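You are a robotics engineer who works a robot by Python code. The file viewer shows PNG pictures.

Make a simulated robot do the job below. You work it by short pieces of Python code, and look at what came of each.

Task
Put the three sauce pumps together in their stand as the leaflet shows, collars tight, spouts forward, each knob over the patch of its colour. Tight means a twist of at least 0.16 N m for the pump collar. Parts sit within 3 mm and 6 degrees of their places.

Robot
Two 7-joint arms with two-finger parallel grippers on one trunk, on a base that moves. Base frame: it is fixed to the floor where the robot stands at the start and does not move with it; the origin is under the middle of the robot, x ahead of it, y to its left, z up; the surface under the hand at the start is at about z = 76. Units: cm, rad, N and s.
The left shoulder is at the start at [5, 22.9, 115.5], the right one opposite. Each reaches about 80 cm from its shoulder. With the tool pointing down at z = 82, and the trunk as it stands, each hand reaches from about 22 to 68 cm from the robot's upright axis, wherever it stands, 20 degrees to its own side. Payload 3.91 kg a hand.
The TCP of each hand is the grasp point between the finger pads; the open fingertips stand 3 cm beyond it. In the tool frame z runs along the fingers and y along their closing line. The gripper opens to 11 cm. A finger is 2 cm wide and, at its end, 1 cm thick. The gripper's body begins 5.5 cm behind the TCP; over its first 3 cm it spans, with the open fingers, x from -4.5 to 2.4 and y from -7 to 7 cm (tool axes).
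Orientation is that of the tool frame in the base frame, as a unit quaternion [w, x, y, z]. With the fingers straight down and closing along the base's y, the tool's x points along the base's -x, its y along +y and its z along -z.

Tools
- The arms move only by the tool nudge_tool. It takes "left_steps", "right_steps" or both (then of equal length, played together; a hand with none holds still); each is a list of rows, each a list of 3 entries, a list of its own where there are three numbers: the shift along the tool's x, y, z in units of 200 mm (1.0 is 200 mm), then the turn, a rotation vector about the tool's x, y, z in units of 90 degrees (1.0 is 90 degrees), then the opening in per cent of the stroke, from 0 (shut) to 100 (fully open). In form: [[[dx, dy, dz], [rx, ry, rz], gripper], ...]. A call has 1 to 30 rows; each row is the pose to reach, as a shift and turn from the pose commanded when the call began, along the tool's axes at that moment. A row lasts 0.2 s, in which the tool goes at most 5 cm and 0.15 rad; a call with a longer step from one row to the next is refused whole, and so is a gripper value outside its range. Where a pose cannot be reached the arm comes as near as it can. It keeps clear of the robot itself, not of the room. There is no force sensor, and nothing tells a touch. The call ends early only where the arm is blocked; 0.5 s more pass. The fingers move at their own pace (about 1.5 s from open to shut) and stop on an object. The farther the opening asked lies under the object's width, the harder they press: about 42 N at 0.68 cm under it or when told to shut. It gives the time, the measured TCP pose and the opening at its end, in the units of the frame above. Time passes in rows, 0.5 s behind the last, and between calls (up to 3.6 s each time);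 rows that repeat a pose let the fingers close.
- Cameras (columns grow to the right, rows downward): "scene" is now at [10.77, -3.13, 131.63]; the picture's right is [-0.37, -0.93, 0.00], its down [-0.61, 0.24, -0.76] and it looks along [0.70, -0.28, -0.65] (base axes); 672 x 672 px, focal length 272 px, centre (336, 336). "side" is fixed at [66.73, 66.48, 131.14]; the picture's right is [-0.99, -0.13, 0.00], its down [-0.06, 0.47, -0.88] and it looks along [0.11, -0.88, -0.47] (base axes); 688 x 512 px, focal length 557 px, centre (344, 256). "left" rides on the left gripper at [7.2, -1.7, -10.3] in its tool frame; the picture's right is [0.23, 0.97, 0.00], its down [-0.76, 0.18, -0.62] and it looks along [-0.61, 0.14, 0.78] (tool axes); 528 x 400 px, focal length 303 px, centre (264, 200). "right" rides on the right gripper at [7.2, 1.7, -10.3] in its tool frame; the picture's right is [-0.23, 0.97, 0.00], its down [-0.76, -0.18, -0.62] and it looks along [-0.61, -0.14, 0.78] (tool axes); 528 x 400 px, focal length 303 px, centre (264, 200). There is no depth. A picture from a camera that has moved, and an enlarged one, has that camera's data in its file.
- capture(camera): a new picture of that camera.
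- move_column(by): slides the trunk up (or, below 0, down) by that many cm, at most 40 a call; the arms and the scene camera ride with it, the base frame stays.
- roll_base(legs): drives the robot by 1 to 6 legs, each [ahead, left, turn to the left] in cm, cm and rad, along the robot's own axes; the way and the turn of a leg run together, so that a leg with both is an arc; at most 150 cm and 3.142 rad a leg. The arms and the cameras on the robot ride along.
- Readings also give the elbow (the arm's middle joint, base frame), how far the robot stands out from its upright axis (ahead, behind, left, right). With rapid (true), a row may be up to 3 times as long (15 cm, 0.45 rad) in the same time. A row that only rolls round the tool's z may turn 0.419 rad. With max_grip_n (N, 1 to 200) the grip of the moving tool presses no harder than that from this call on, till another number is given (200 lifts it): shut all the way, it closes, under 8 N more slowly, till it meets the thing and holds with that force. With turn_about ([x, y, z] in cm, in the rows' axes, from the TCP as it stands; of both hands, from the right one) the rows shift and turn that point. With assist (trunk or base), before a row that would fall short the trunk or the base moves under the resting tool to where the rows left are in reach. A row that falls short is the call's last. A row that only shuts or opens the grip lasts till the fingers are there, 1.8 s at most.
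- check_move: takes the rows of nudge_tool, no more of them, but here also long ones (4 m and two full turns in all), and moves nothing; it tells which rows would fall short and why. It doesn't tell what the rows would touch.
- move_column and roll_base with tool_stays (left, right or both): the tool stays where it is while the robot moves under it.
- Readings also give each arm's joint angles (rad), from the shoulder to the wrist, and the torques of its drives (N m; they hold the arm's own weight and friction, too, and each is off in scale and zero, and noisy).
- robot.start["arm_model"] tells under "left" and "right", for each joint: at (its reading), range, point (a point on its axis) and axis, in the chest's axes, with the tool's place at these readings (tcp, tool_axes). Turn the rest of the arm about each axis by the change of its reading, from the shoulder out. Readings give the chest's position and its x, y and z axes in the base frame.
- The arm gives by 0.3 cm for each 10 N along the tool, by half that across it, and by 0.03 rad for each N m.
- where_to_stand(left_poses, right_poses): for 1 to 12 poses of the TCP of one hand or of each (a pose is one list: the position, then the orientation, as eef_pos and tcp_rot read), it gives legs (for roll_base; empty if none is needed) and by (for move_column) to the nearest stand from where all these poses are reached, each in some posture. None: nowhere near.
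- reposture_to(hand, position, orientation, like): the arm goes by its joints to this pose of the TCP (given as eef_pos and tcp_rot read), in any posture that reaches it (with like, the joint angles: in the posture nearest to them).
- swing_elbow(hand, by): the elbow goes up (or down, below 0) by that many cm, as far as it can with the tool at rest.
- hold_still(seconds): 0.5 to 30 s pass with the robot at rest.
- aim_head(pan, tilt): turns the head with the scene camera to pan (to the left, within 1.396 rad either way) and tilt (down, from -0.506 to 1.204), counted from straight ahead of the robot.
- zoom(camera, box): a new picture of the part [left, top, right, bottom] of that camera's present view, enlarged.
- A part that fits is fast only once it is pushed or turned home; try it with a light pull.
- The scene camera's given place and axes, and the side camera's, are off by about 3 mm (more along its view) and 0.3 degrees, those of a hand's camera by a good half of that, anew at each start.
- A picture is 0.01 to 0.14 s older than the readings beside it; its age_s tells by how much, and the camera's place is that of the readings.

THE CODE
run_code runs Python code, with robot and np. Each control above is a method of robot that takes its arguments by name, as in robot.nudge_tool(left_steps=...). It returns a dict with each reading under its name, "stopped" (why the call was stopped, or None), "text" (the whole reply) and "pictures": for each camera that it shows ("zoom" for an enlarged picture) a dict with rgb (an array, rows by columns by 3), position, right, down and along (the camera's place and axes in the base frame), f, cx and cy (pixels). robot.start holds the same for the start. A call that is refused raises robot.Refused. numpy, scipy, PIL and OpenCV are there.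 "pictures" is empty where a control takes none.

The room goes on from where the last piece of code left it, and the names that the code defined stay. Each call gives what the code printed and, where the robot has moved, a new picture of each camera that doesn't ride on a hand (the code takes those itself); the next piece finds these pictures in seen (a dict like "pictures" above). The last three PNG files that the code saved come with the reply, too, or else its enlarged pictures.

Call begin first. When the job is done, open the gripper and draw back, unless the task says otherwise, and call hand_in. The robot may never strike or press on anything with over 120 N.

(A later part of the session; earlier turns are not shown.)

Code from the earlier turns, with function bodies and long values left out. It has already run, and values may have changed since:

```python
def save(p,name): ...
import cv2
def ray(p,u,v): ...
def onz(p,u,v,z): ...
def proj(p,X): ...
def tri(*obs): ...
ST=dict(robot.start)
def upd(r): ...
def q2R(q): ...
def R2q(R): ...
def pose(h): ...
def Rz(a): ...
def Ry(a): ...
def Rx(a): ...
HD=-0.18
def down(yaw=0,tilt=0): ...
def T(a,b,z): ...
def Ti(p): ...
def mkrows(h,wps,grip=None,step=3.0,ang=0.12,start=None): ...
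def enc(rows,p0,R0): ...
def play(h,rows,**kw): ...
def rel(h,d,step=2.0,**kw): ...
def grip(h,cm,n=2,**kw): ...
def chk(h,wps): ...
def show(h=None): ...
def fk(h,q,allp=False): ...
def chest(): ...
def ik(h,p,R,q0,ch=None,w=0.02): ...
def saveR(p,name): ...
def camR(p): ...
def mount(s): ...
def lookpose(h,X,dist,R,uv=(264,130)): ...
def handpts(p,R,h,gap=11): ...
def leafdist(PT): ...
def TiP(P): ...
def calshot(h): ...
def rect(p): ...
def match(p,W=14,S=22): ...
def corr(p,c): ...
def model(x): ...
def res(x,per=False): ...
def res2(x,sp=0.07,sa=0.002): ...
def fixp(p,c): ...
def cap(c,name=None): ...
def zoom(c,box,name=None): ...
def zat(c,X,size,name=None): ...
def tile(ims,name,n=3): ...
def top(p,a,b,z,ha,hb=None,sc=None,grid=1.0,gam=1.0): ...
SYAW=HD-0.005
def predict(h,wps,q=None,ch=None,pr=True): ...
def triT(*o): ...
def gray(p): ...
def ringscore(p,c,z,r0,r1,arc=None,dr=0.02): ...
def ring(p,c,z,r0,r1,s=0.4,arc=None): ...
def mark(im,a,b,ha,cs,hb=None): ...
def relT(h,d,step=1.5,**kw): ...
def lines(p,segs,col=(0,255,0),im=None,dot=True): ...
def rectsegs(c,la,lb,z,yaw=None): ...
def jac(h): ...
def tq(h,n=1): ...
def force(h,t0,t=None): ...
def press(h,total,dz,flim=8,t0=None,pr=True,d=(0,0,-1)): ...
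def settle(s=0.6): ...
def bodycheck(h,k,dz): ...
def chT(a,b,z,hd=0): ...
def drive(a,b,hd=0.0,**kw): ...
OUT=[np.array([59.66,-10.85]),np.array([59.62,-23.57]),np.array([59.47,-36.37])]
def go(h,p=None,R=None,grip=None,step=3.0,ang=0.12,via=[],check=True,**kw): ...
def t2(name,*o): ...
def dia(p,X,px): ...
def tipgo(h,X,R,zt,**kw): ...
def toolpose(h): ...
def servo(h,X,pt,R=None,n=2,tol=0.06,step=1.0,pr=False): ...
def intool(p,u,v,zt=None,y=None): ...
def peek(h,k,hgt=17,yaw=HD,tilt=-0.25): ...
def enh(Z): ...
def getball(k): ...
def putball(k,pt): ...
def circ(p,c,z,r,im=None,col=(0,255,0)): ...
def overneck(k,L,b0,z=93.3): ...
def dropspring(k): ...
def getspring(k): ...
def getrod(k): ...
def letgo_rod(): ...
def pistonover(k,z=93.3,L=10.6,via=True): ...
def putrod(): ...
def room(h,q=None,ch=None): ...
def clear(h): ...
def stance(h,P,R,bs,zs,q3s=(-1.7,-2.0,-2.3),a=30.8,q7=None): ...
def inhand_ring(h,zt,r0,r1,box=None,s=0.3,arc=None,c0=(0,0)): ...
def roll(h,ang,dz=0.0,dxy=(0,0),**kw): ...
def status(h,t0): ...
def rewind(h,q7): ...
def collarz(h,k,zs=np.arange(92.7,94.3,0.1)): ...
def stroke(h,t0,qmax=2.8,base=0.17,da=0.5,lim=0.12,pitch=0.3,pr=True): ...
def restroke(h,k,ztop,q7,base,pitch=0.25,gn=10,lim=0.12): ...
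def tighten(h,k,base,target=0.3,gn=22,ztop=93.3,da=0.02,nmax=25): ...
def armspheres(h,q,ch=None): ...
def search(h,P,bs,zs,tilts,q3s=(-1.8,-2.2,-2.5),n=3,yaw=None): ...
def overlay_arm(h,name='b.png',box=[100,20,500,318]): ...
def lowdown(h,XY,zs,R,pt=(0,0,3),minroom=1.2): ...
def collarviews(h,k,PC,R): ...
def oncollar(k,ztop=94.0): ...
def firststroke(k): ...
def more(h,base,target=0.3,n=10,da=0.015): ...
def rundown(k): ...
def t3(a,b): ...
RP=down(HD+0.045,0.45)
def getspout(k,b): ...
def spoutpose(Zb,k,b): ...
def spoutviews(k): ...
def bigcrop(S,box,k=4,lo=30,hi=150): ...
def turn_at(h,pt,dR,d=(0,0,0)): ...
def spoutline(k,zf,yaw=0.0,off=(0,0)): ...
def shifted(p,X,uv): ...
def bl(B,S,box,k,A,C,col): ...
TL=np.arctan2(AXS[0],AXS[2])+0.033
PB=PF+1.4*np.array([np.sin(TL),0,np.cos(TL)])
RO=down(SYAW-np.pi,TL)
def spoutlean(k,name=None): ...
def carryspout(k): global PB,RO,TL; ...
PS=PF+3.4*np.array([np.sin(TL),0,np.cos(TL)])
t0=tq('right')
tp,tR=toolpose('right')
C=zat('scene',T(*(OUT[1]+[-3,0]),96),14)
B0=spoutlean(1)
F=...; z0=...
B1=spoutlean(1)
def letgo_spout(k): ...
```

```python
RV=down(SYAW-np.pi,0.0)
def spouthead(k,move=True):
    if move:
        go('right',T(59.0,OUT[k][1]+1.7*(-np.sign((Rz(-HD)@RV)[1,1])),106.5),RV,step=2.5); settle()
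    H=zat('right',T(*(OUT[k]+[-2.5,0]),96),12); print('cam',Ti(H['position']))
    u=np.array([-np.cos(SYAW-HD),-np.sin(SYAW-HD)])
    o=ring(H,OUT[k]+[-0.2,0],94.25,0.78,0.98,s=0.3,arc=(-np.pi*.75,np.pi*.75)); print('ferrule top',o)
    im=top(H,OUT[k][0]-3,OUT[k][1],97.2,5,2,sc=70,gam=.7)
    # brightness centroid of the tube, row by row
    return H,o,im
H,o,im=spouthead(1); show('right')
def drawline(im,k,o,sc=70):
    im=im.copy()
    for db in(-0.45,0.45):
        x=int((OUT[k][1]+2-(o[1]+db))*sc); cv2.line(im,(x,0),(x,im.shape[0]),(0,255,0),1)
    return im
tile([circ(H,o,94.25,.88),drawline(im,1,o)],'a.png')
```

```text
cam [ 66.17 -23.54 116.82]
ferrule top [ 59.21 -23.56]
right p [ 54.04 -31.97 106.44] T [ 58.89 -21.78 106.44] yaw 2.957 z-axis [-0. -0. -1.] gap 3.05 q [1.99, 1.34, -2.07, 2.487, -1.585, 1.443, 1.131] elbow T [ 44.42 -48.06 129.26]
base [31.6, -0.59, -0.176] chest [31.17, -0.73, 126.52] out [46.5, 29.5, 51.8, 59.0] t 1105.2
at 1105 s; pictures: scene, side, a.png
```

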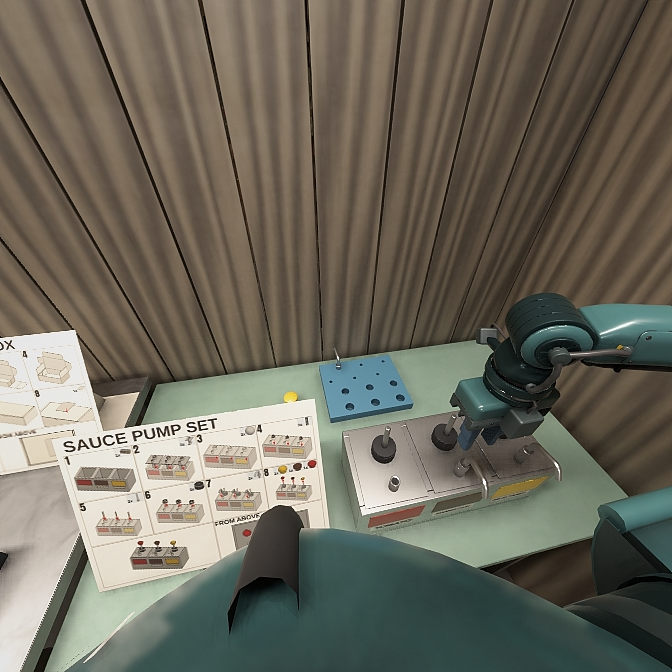

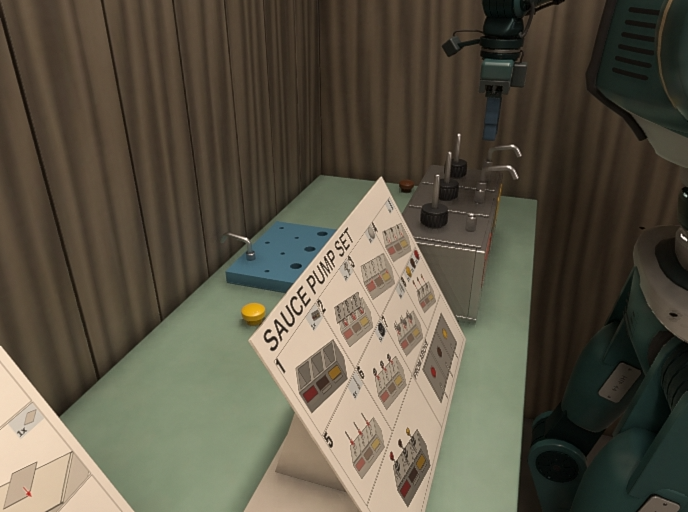

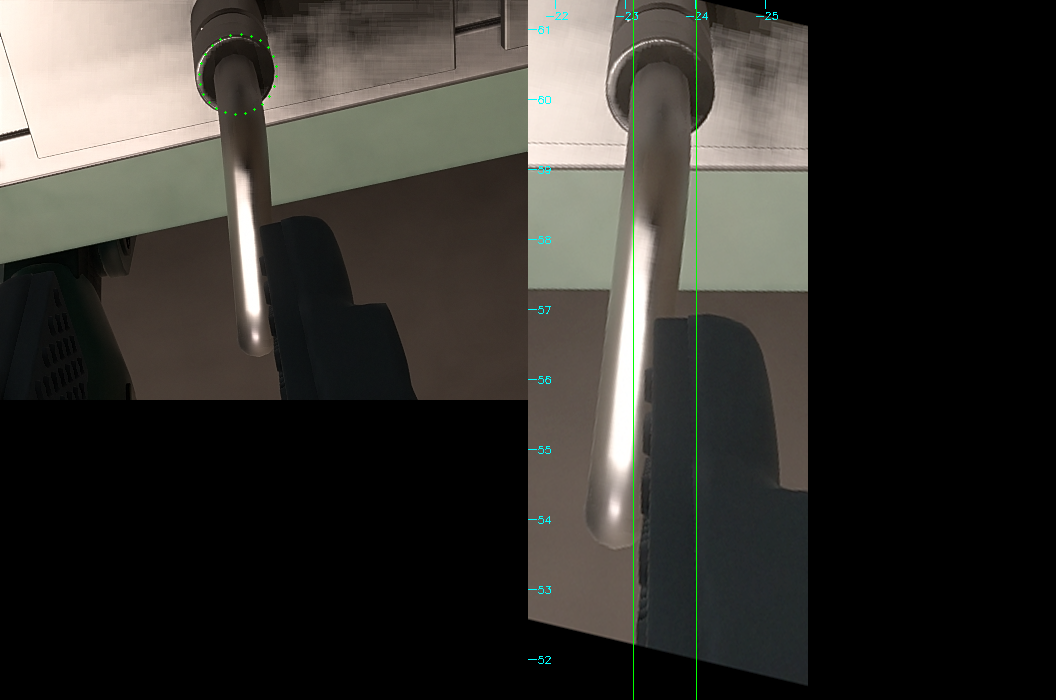

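```python
PFS=np.array([1.43,0,3.45]); TLS=0.42; PBS=PFS+1.4*np.array([np.sin(TLS+.07),0,np.cos(TLS+.07)])
def squarespout(k,bc,dyaw=0.0):
    R2=down(SYAW-np.pi+dyaw,TLS); X=np.array([OUT[k][0]-0.09,bc,92.85])
    go('right',T(*(X+[0,0,7]))-R2@PBS,R2,step=2.5,grip=27); go('right',T(*(X+[0,0,2]))-R2@PBS,R2,step=2)
    print(servo('right',X,PBS,R2,n=4,tol=0.05)); t0=tq('right')
    print(grip('right',0,n=3,max_grip_n=7)); settle(); status('right',t0); show('right'); Z=zoom('right',[176,50,352,183])
    print(grip('right',3.0,n=2)); relT('right',[0,0,4],step=1.0); relT('right',[0,0,4],step=2.5,grip=70); return Z
Z=squarespout(1,-23.55)
H,o,im=spouthead(1); tile([Z,drawline(im,1,o),spoutlean(1)],'a.png')
```

```text
[ 0.06 -0.04  0.02]
0.94
q7 0.89  tau7 0.12 pos [ 59.44 -23.57  98.  ] F [1.17 2.94 0.12] gap 0.94
right p [ 54.26 -33.83  98.  ] T [ 59.44 -23.57  98.  ] yaw 2.955 z-axis [-0.4   0.08 -0.91] gap 0.94 q [1.702, 1.131, -2.149, 2.098, -1.407, 1.395, 0.89] elbow T [ 50.77 -45.32 127.9 ]
base [31.6, -0.59, -0.176] chest [31.17, -0.71, 127.14] out [46.5, 29.5, 51.9, 57.2] t 1112.6
3.03
cam [ 66.35 -23.62 116.98]
ferrule top [ 59.37 -23.66]
at 1118 s; pictures: scene, side, a.png
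```

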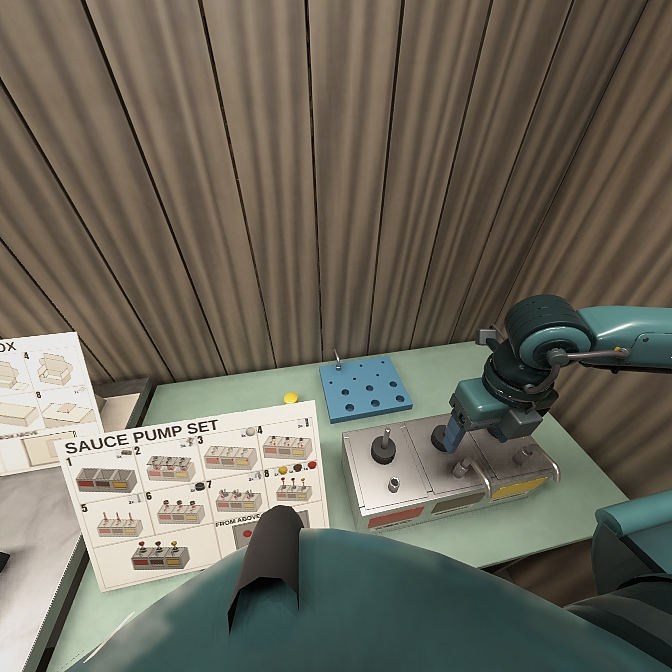

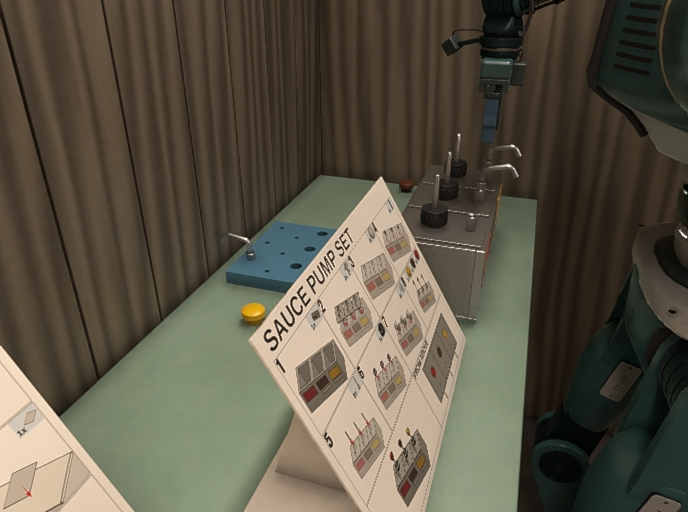

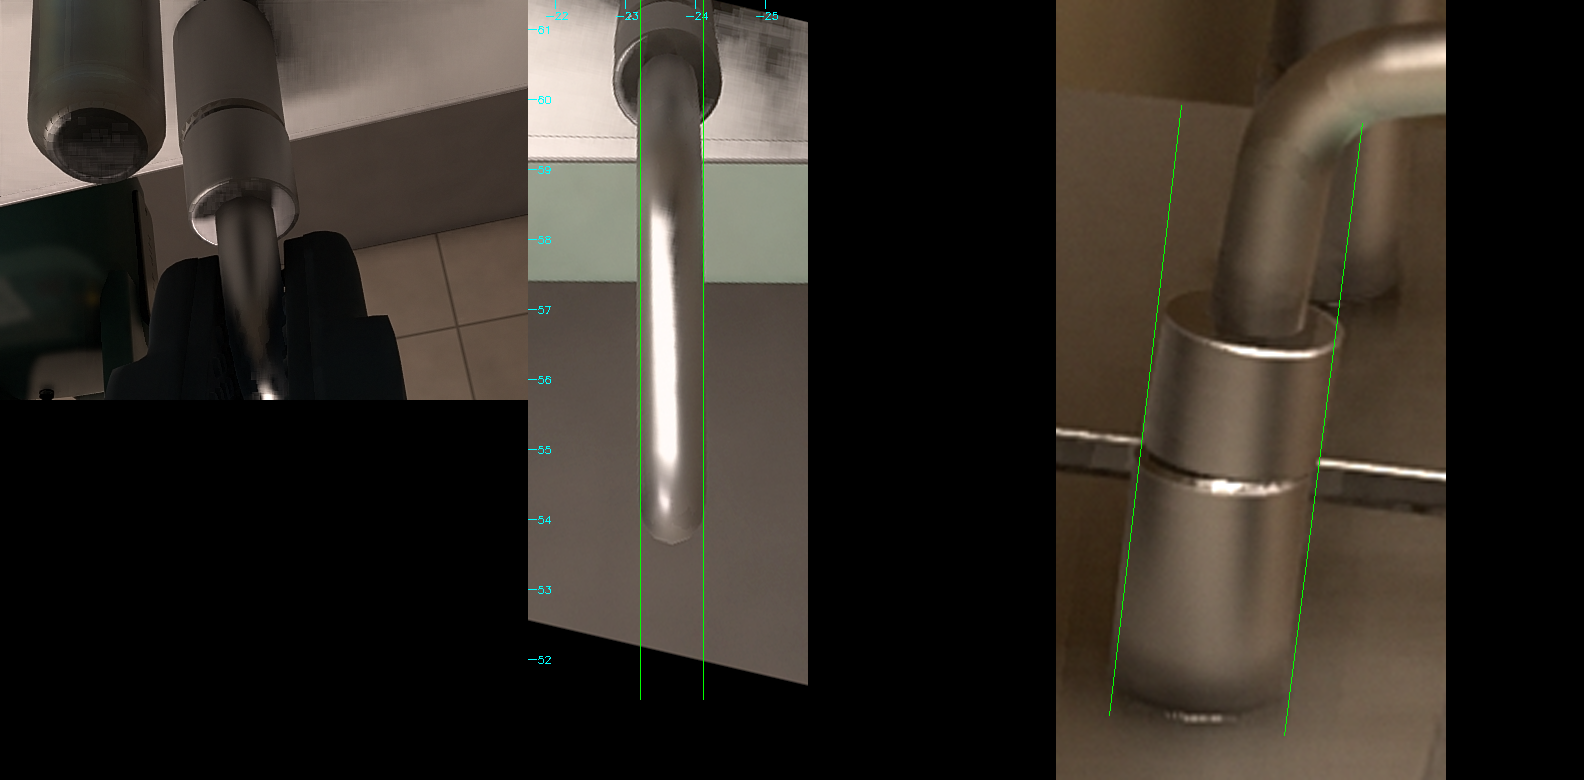

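```python
H,o,im=spouthead(2); clear('right'); tile([H,drawline(im,2,o),spoutlean(2)],'a.png')
```

```text
cam [ 66.28 -36.26 117.01]
ferrule top [ 59.29 -36.42]
right room rods/leaflet/wall [16.93 37.12 12.42] hand-leaflet 32.1
at 1121 s; pictures: scene, side, a.png
```

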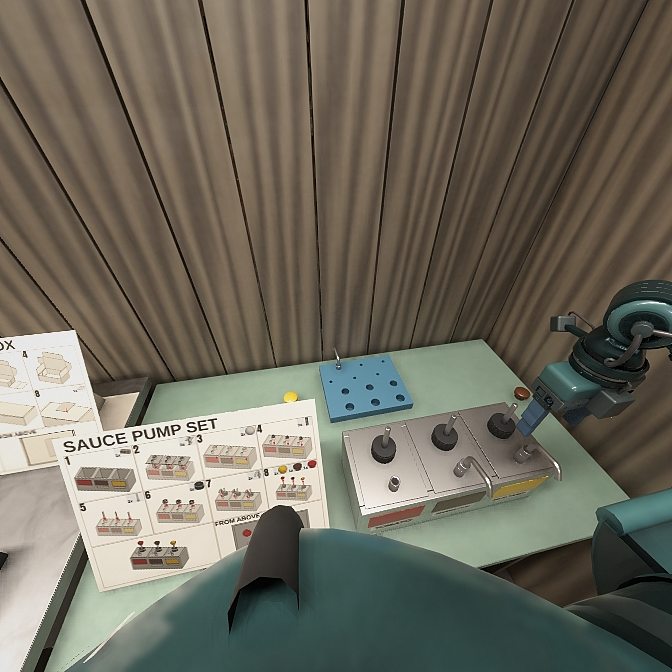

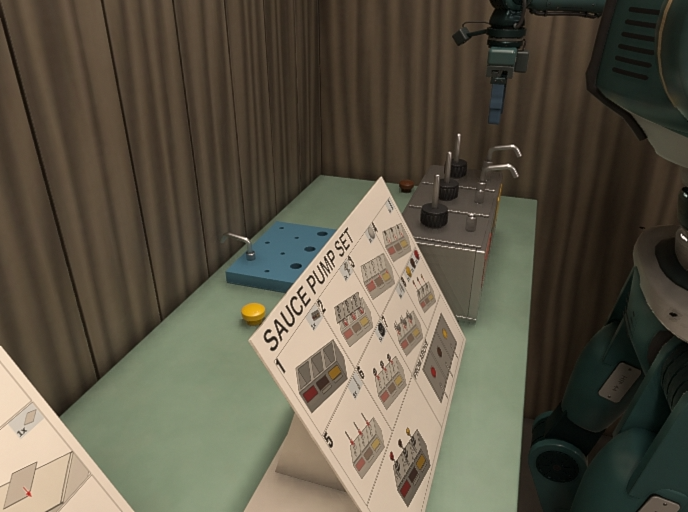

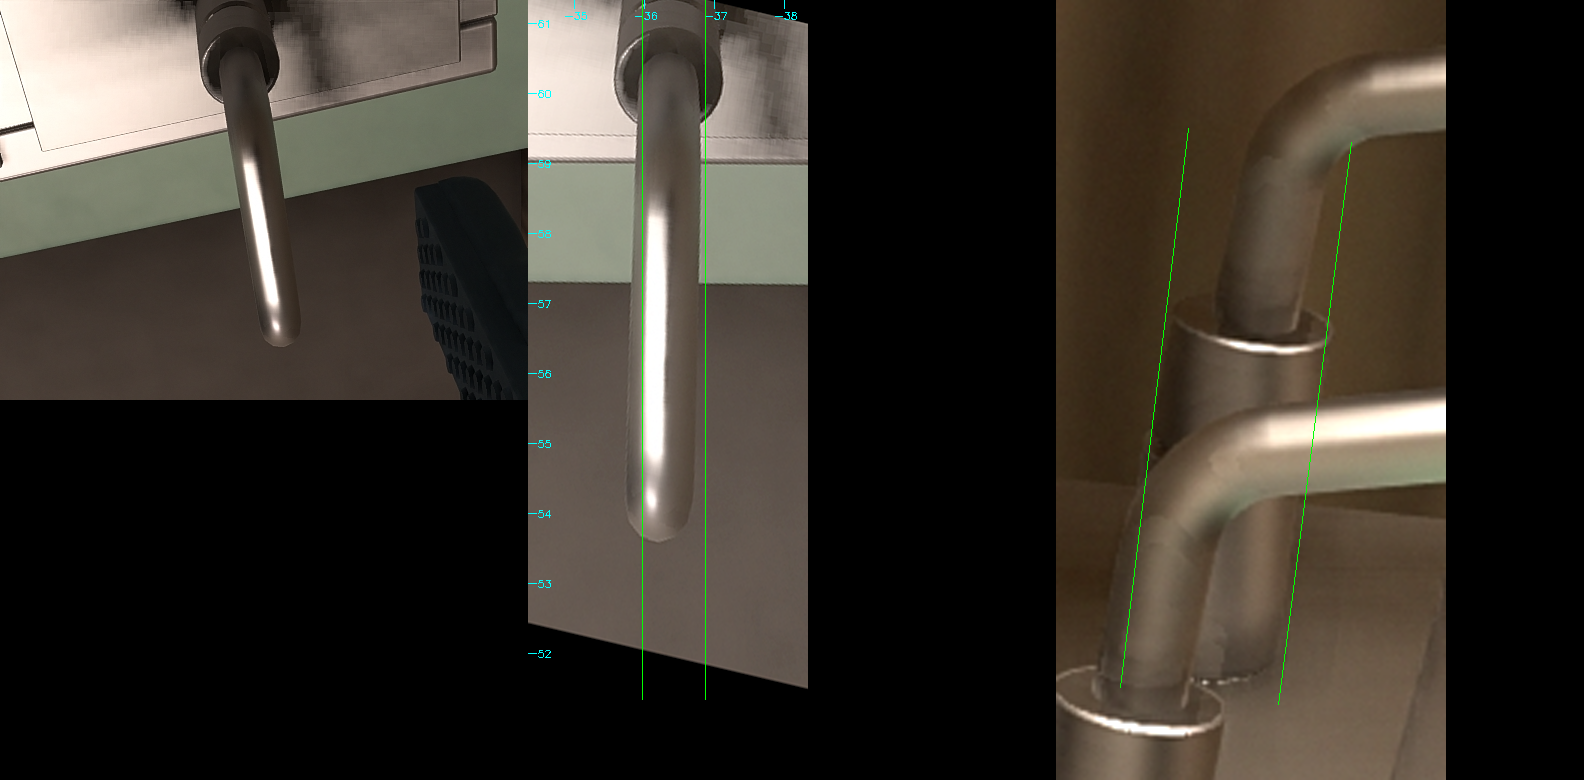

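```python
b=-9.5
go('right',T(64,-33,111),down(SYAW-np.pi,0.3),step=2.5,grip=27)
go('right',T(76,-24,111),down(HD-1.8,0.3))
upd(robot.move_column(by=116.8-ST['chest position'][2],tool_stays='right')); clear('right')
go('right',T(82,-16,109),down(HD-0.6,0.3)); go('right',T(91,-12,100),RP,grip=27); clear('right')
upd(robot.swing_elbow(hand='right',by=4)); show('right')
q,e,el=ik('right',T(102.15,b,80.85)-3*RP[:,2],RP,ST['right_joint angles']); print(q,e,room('right',q))
o=stance('right',T(102.15,b,80.85)-3*RP[:,2],RP,[5,8,11],[114,116.8],q3s=(-2.0,),a=31.2,q7=-2.7)
print(robot.start['arm_model']['right'].keys() if isinstance(robot.start['arm_model']['right'],dict) else '')
```

```text
right room rods/leaflet/wall [22.21 25.65 21.94] hand-leaflet 19.7
right room rods/leaflet/wall [15.68 16.27 27.48] hand-leaflet 11.1
right p [ 87.42 -28.06 100.  ] T [ 91.03 -11.96 100.  ] yaw -0.137 z-axis [ 0.43 -0.06 -0.9 ] gap 2.95 q [1.922, 0.546, -2.084, 1.508, -1.62, 0.988, -2.183] elbow T [ 61.98 -32.53 124.8 ]
base [31.6, -0.59, -0.176] chest [31.36, -0.76, 116.68] out [62.4, 29.5, 51.9, 44.9] t 1133.2
[ 1.42  0.14 -2.    0.61 -1.52  0.79 -2.6 ] 9.241864774130568e-05 [ 5.35 13.55 40.81]
b 11 z 116.8 q [ 1.46  0.25 -2.1   0.66 -1.38  0.73 -2.71] room [ 7.14 12.4  43.42] elbow [ 66.05 -17.88 112.32]
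b 8 z 116.8 q [ 1.46  0.19 -2.12  0.64 -1.39  0.74 -2.65] room [ 6.68 12.93 42.34] elbow [ 66.36 -18.96 112.22]
b 5 z 116.8 q [ 1.45  0.11 -2.13  0.6  -1.39  0.75 -2.62] room [ 6.2  13.3  41.53] elbow [ 66.53 -19.77 111.94]
b 11 z 114 q [ 1.52  0.29 -2.1   0.74 -1.4   0.76 -2.67] room [ 5.98 12.8  42.33] elbow [ 66.05 -18.97 111.48]
b 8 z 114 q [ 1.52  0.22 -2.11  0.72 -1.41  0.77 -2.61] room [ 5.61 13.37 41.23] elbow [ 66.42 -20.07 111.42]
b 5 z 114 q [ 1.51  0.15 -2.12  0.69 -1.41  0.79 -2.58] room [ 5.24 13.79 40.36] elbow [ 66.69 -20.94 111.22]
dict_keys(['at', 'range', 'point', 'axis', 'slides', 'tcp', 'tool_axes'])
at 1133 s; pictures: scene, side
```

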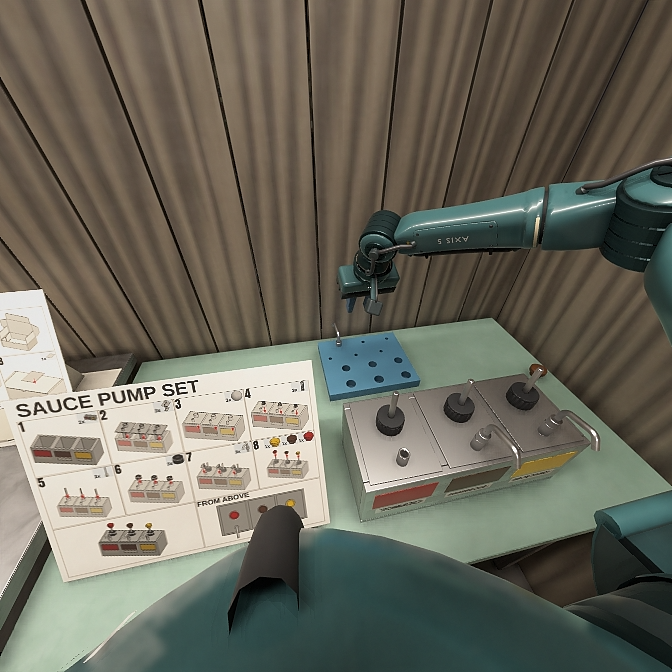

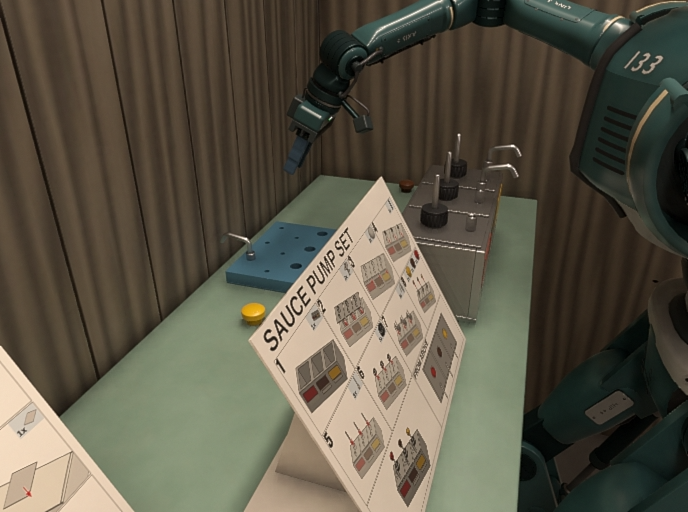

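```python
tipgo('right',[100.5,b,88],RP,3); tipgo('right',[101,b,85.3],RP,3,step=1.5); settle(); show('right'); clear('right')
Z=zoom('right',[132,20,396,220]); f=ring(Z,[101.12,b],79.95,0.78,0.98,s=0.3,arc=(np.pi*.25,np.pi*1.75)); print(f)
tile([circ(Z,f,79.95,.88),zoom('side',[205,185,305,280])],'a.png')
```

```text
right p [ 96.42 -27.16  88.04] T [99.72 -9.46 88.04] yaw -0.135 z-axis [ 0.43 -0.06 -0.9 ] gap 2.95 q [1.543, 0.229, -2.04, 0.836, -1.552, 0.827, -2.471] elbow T [ 66.32 -23.39 115.56]
base [31.6, -0.59, -0.176] chest [31.18, -0.81, 117.05] out [71.1, 29.5, 52.0, 35.5] t 1136.3
right room rods/leaflet/wall [ 9.09 15.24 37.94] hand-leaflet 16.0
[101.15  -9.48]
at 1136 s; pictures: scene, side, a.png
```

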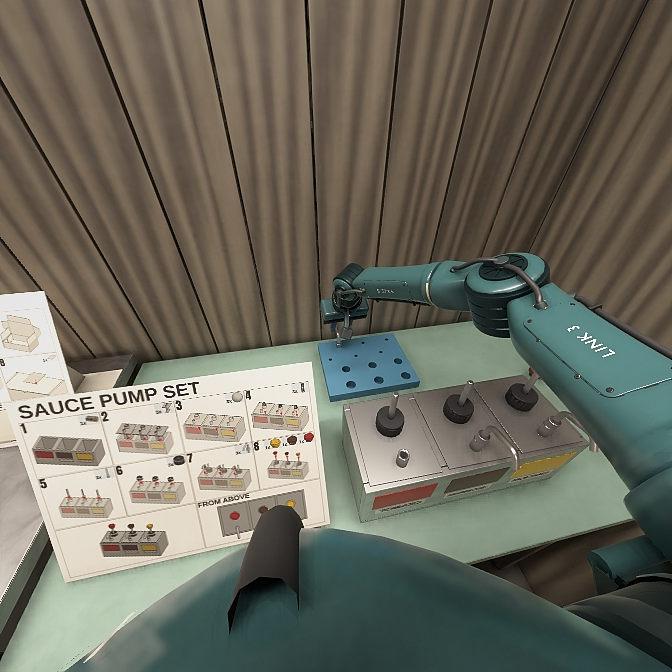

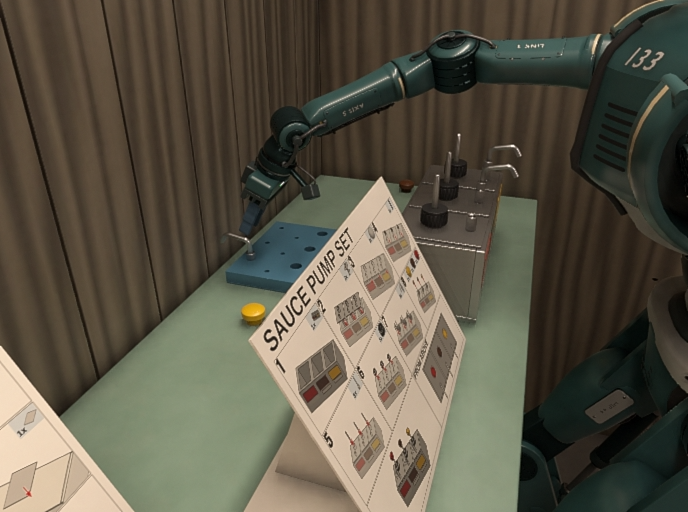

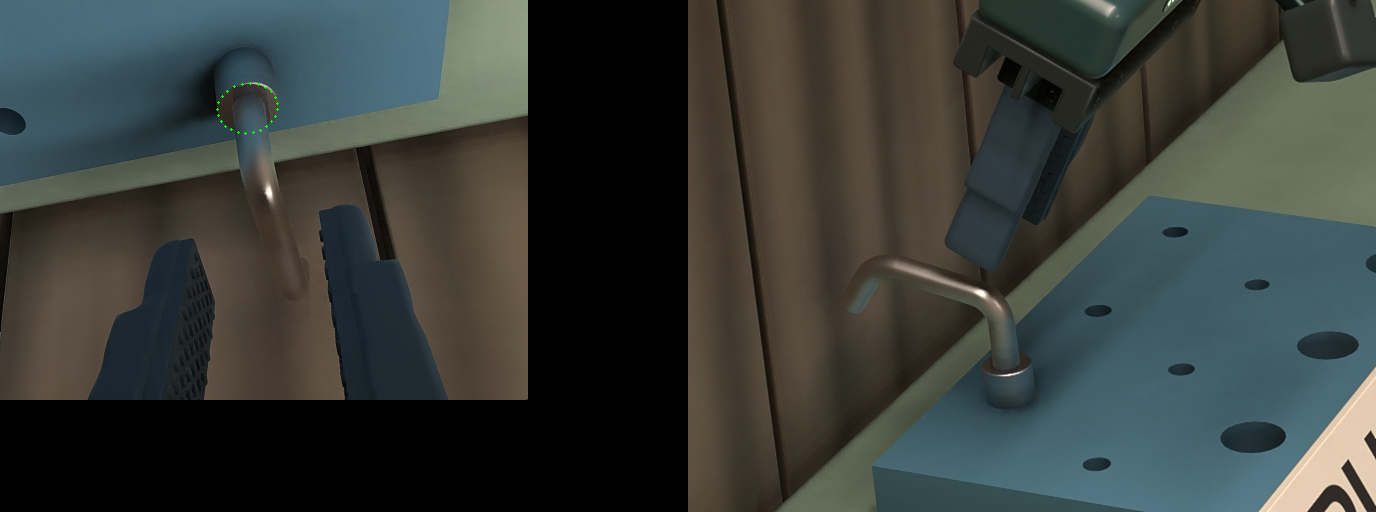

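```python
b=-9.48
Zb,Zc,Sc=getspout(0,b); PF,AXS,PS=spoutpose(Zb,0,b); print(PF,AXS,PS)
```

```text
[0.01 0.03 0.01]
right room rods/leaflet/wall [ 6.67 14.09 40.32] hand-leaflet 18.0
[0.01 0.04 0.14]
right room rods/leaflet/wall [ 5.44 13.3  41.2 ] hand-leaflet 18.8
gap 0.85
0.50 [100.96  -9.5   84.09] [ 5.14  1.44 -2.57 -0.21  0.8  -0.05]
1.00 [100.91  -9.49  84.62] [ 2.85  1.32 -1.4  -0.26  0.47 -0.07]
0.85
ferrule [101.17  -9.47] [1.33 0.03 3.5 ] [0.44 0.   0.9 ]
[1.33 0.01 3.5 ] [0.44 0.   0.9 ] [2.81 0.01 6.56]
at 1143 s; pictures: scene, side, a.png, b.png
```

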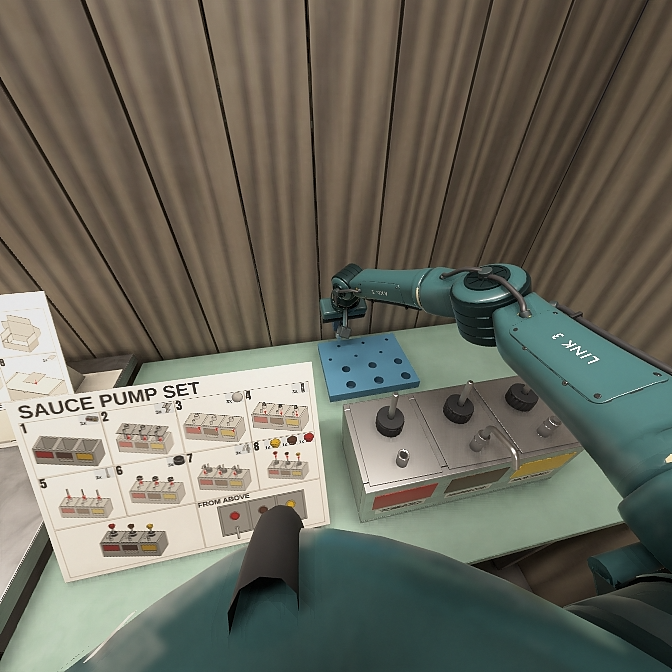

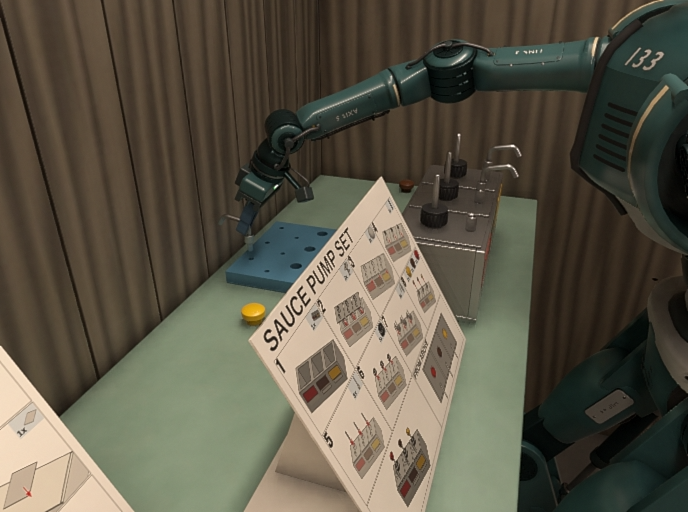

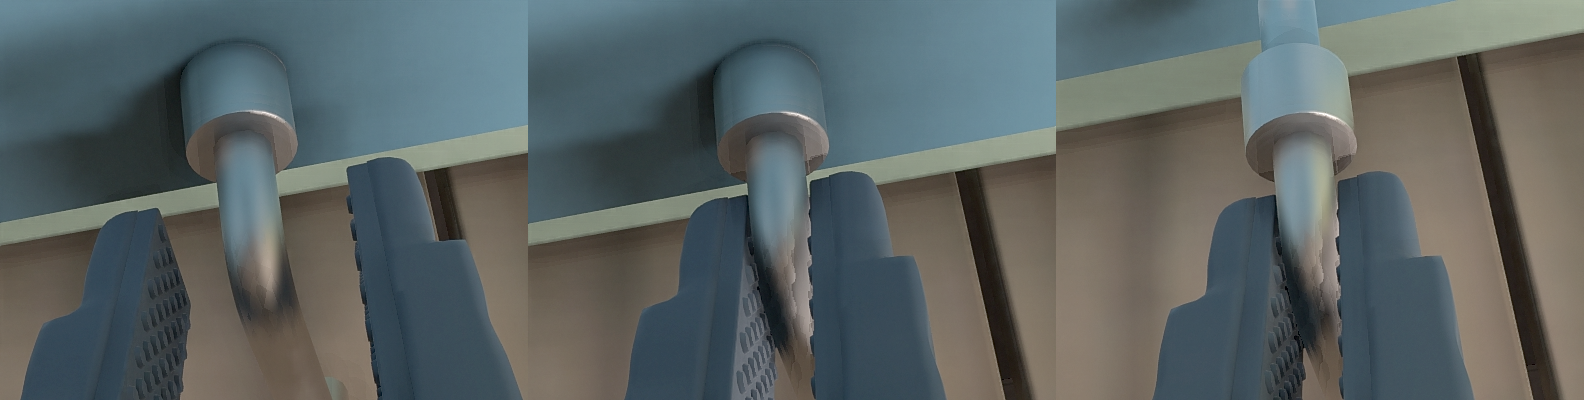

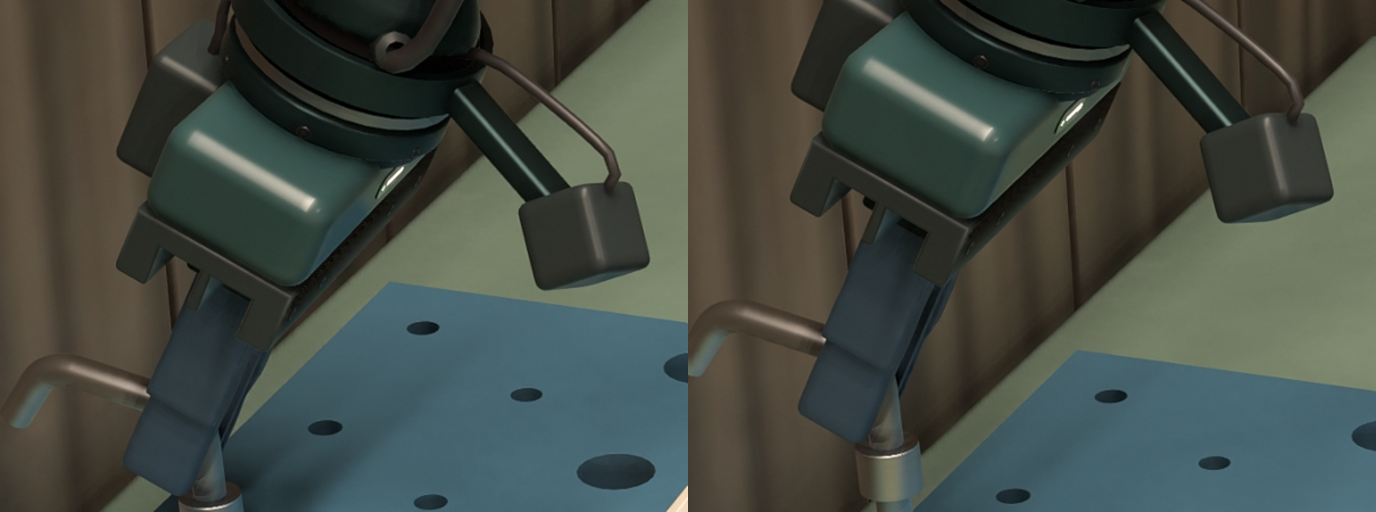

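```python
OUT[0]=np.array([59.5,-10.87])
carryspout(0)
PS=PF+3.4*np.array([np.sin(TL),0,np.cos(TL)])
print(servo('right',[*OUT[0],93.5],PS,RO,n=3)); S1,C1,H1=spoutviews(0); clear('right')
```

```text
right room rods/leaflet/wall [21.08 20.48 26.31] hand-leaflet 13.6
right room rods/leaflet/wall [21.81 20.59 29.14] hand-leaflet 15.6
right p [ 57.28 -21.52 103.04] T [ 60.21 -10.92 103.04] yaw 2.958 z-axis [-0.46  0.08 -0.89] gap 0.85 q [1.923, 0.661, -2.229, 2.075, -1.028, 1.236, 1.108] elbow T [ 60.2  -35.71 134.82]
base [31.6, -0.59, -0.176] chest [31.34, -0.72, 126.89] out [46.5, 29.5, 51.8, 47.8] t 1155.3
right room rods/leaflet/wall [10.89 13.47 25.56] hand-leaflet 9.8
[0.   0.05 0.01]
tip [ 59.5  -10.82  93.51] outlet [ 59.51 -10.61] d [0.01 0.21]
right room rods/leaflet/wall [ 8.47 11.97 25.35] hand-leaflet 9.0
at 1157 s; pictures: scene, side, a.png, b.png
```

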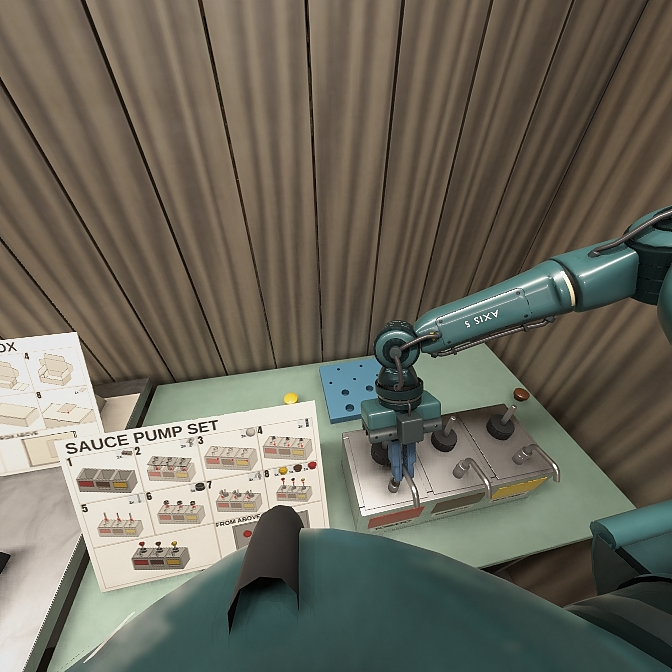

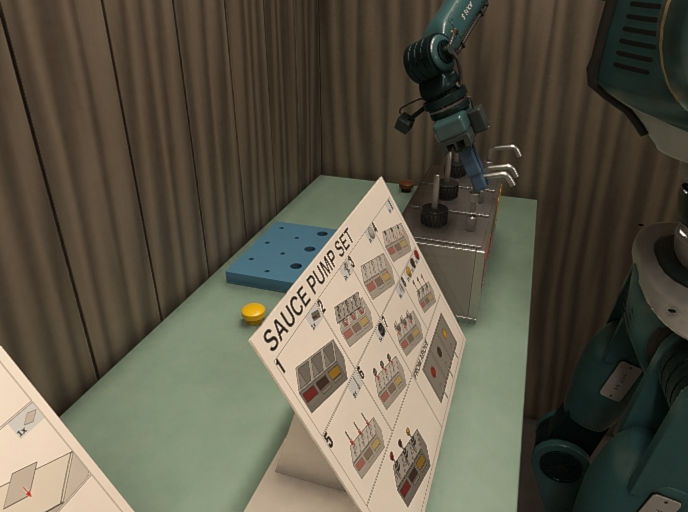

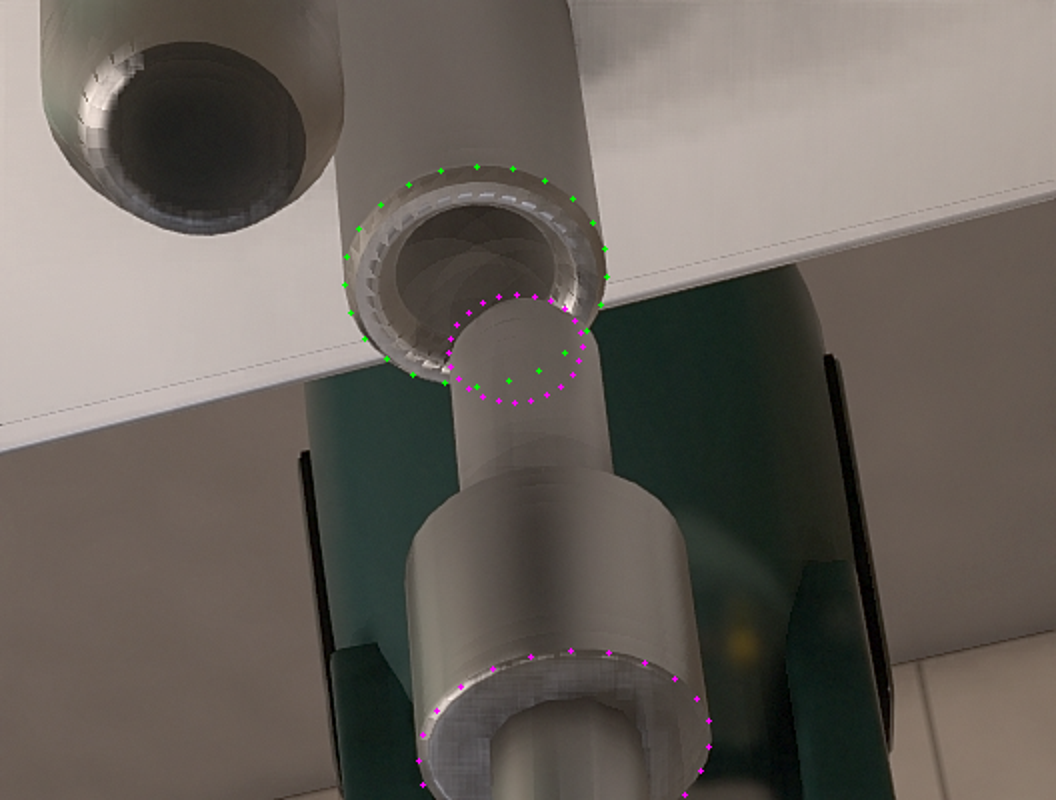

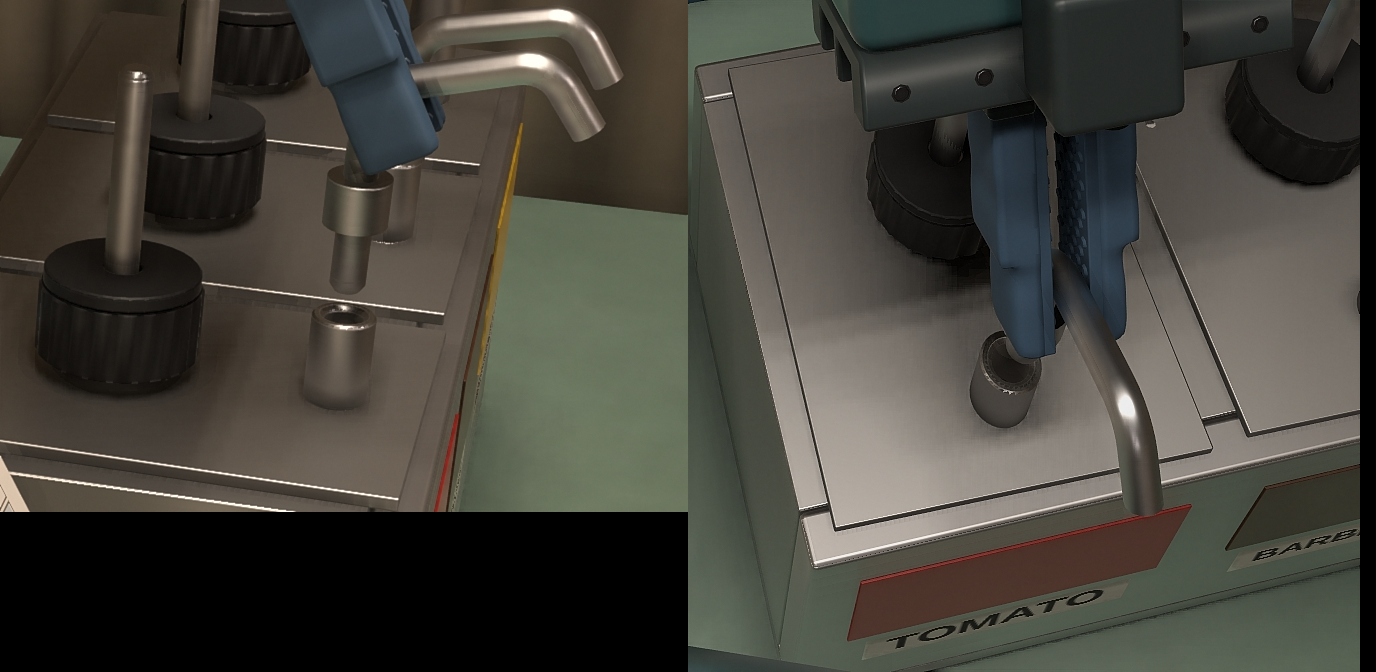

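```python
OUT[0]=np.array([59.51,-10.61]); RO=down(SYAW-np.pi-0.008,TL)
print(servo('right',[59.5,-10.59,93.1],PS,RO,n=3,tol=0.04)); t0=tq('right')
d,F=press('right',2.8,0.25,flim=8,t0=t0); tp,tR=toolpose('right'); print('ferrule bottom',Ti(tp+tR@PB))
C=zat('scene',T(*(OUT[0]+[-3,0]),96),14); tile([lines(C,spoutline(0,94.2)),spoutlean(0)],'a.png'); show('right')
```

```text
[ 0.06 -0.02 -0.1 ]
0.25 [ 59.85 -10.51  99.86] [ 0.09 -2.56  2.47  0.4  -0.02 -0.17]
0.50 [ 59.82 -10.6   99.77] [-1.08 -2.75  2.87  0.4  -0.24 -0.21]
0.75 [ 59.73 -10.53  99.47] [ 0.14 -2.37  2.22  0.36  0.   -0.16]
1.00 [ 59.84 -10.59  99.24] [-1.23 -2.75  3.22  0.35 -0.33 -0.19]
1.25 [ 59.87 -10.51  99.01] [-0.88 -2.94  2.62  0.44 -0.22 -0.22]
1.50 [ 59.86 -10.62  98.76] [-1.09 -2.01  2.6   0.2  -0.3  -0.15]
1.75 [ 59.83 -10.46  98.47] [-0.7  -2.42  2.37  0.33 -0.19 -0.19]
2.00 [ 59.94 -10.58  98.2 ] [-0.34 -1.91  2.44  0.24 -0.12 -0.14]
2.25 [ 59.86 -10.56  97.97] [-1.43 -2.07  3.    0.28 -0.36 -0.19]
2.50 [ 59.86 -10.56  97.96] [-1.98 -3.98 11.01  0.41 -0.4  -0.27]
ferrule bottom [ 59.42 -10.56  92.92]
right p [ 57.   -21.11  97.96] T [ 59.86 -10.56  97.96] yaw 2.948 z-axis [-0.46  0.09 -0.89] gap 0.85 q [1.747, 0.644, -2.211, 2.019, -1.164, 1.183, 1.14] elbow T [ 61.37 -35.28 130.54]
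base [31.6, -0.6, -0.176] chest [31.15, -0.65, 127.14] out [46.4, 29.5, 51.9, 47.3] t 1164.0
at 1164 s; pictures: scene, side, a.png
```

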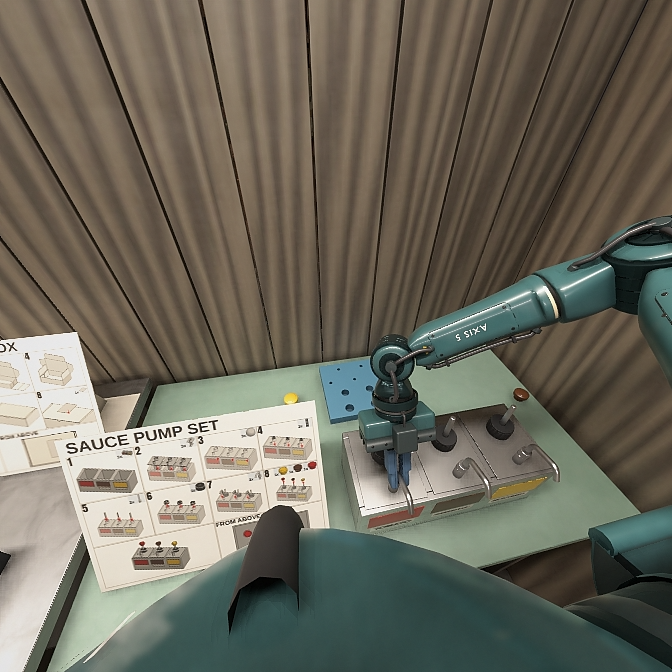

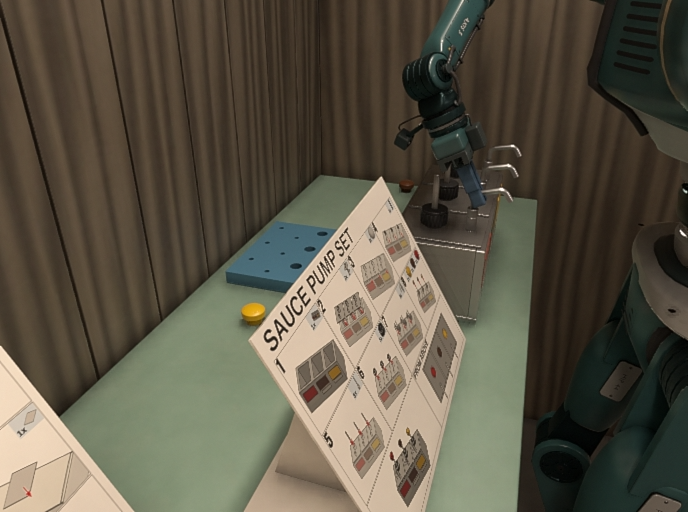

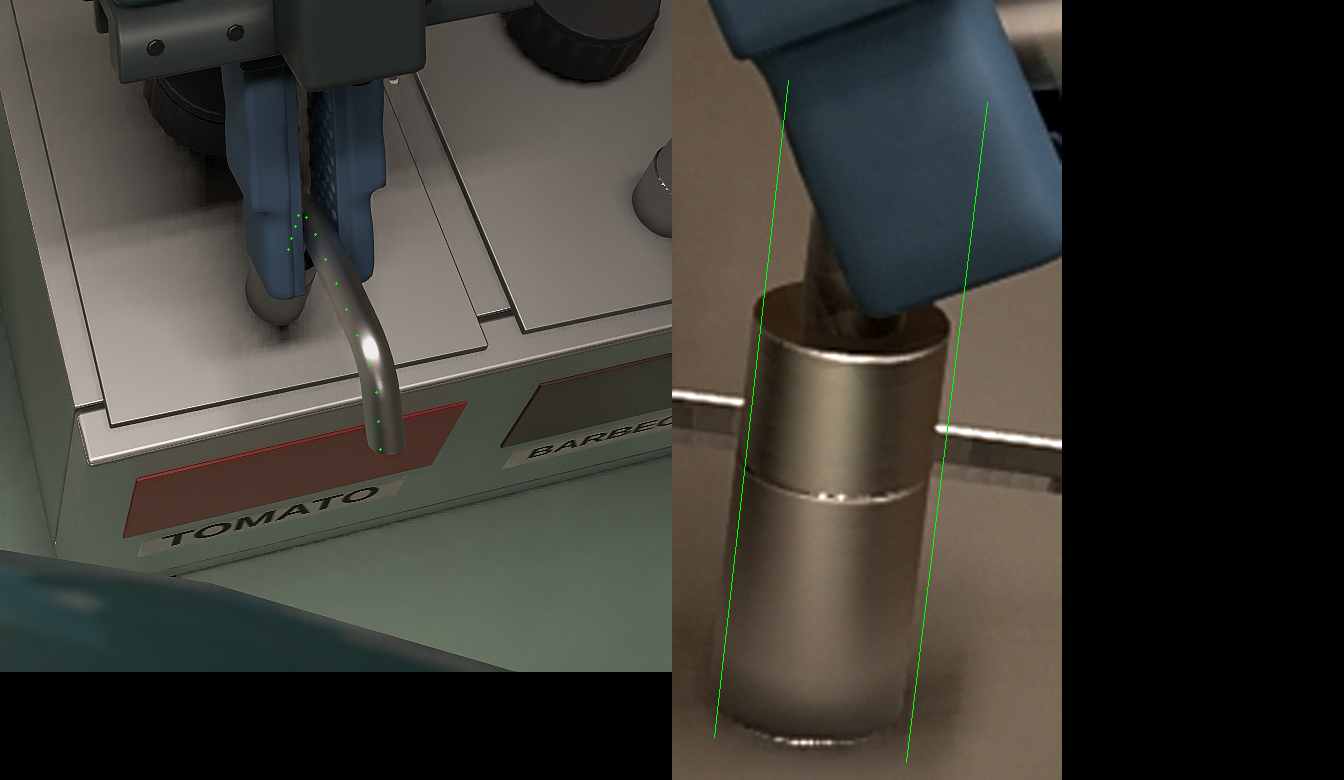

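```python
relT('right',[0,0,0.2],step=1.0); status('right',t0)
print(grip('right',0,n=3,max_grip_n=7)); print(grip('right',3.0,n=2)); relT('right',[0,0,4],step=1.0); relT('right',[0,0,4],step=2.5,grip=50)
q,e,el=ik('right',T(59,OUT[0][1]+1.7,106.5),RV,ST['right_joint angles']); print(q,room('right',q))
H,o,im=spouthead(0); clear('right'); tile([H,drawline(im,0,o),spoutlean(0)],'a.png')
```

```text
q7 1.14  tau7 0.15 pos [ 59.87 -10.56  97.96] F [1.25 0.3  2.89] gap 0.85
0.91
3.0
[ 2.02  0.7  -2.09  2.43 -1.5   1.18  1.63] [16.87 19.23 24.57]
cam [ 66.45 -10.53 116.78]
ferrule top [ 59.45 -10.72]
right room rods/leaflet/wall [16.84 19.16 25.58] hand-leaflet 13.2
at 1170 s; pictures: scene, side, a.png
```

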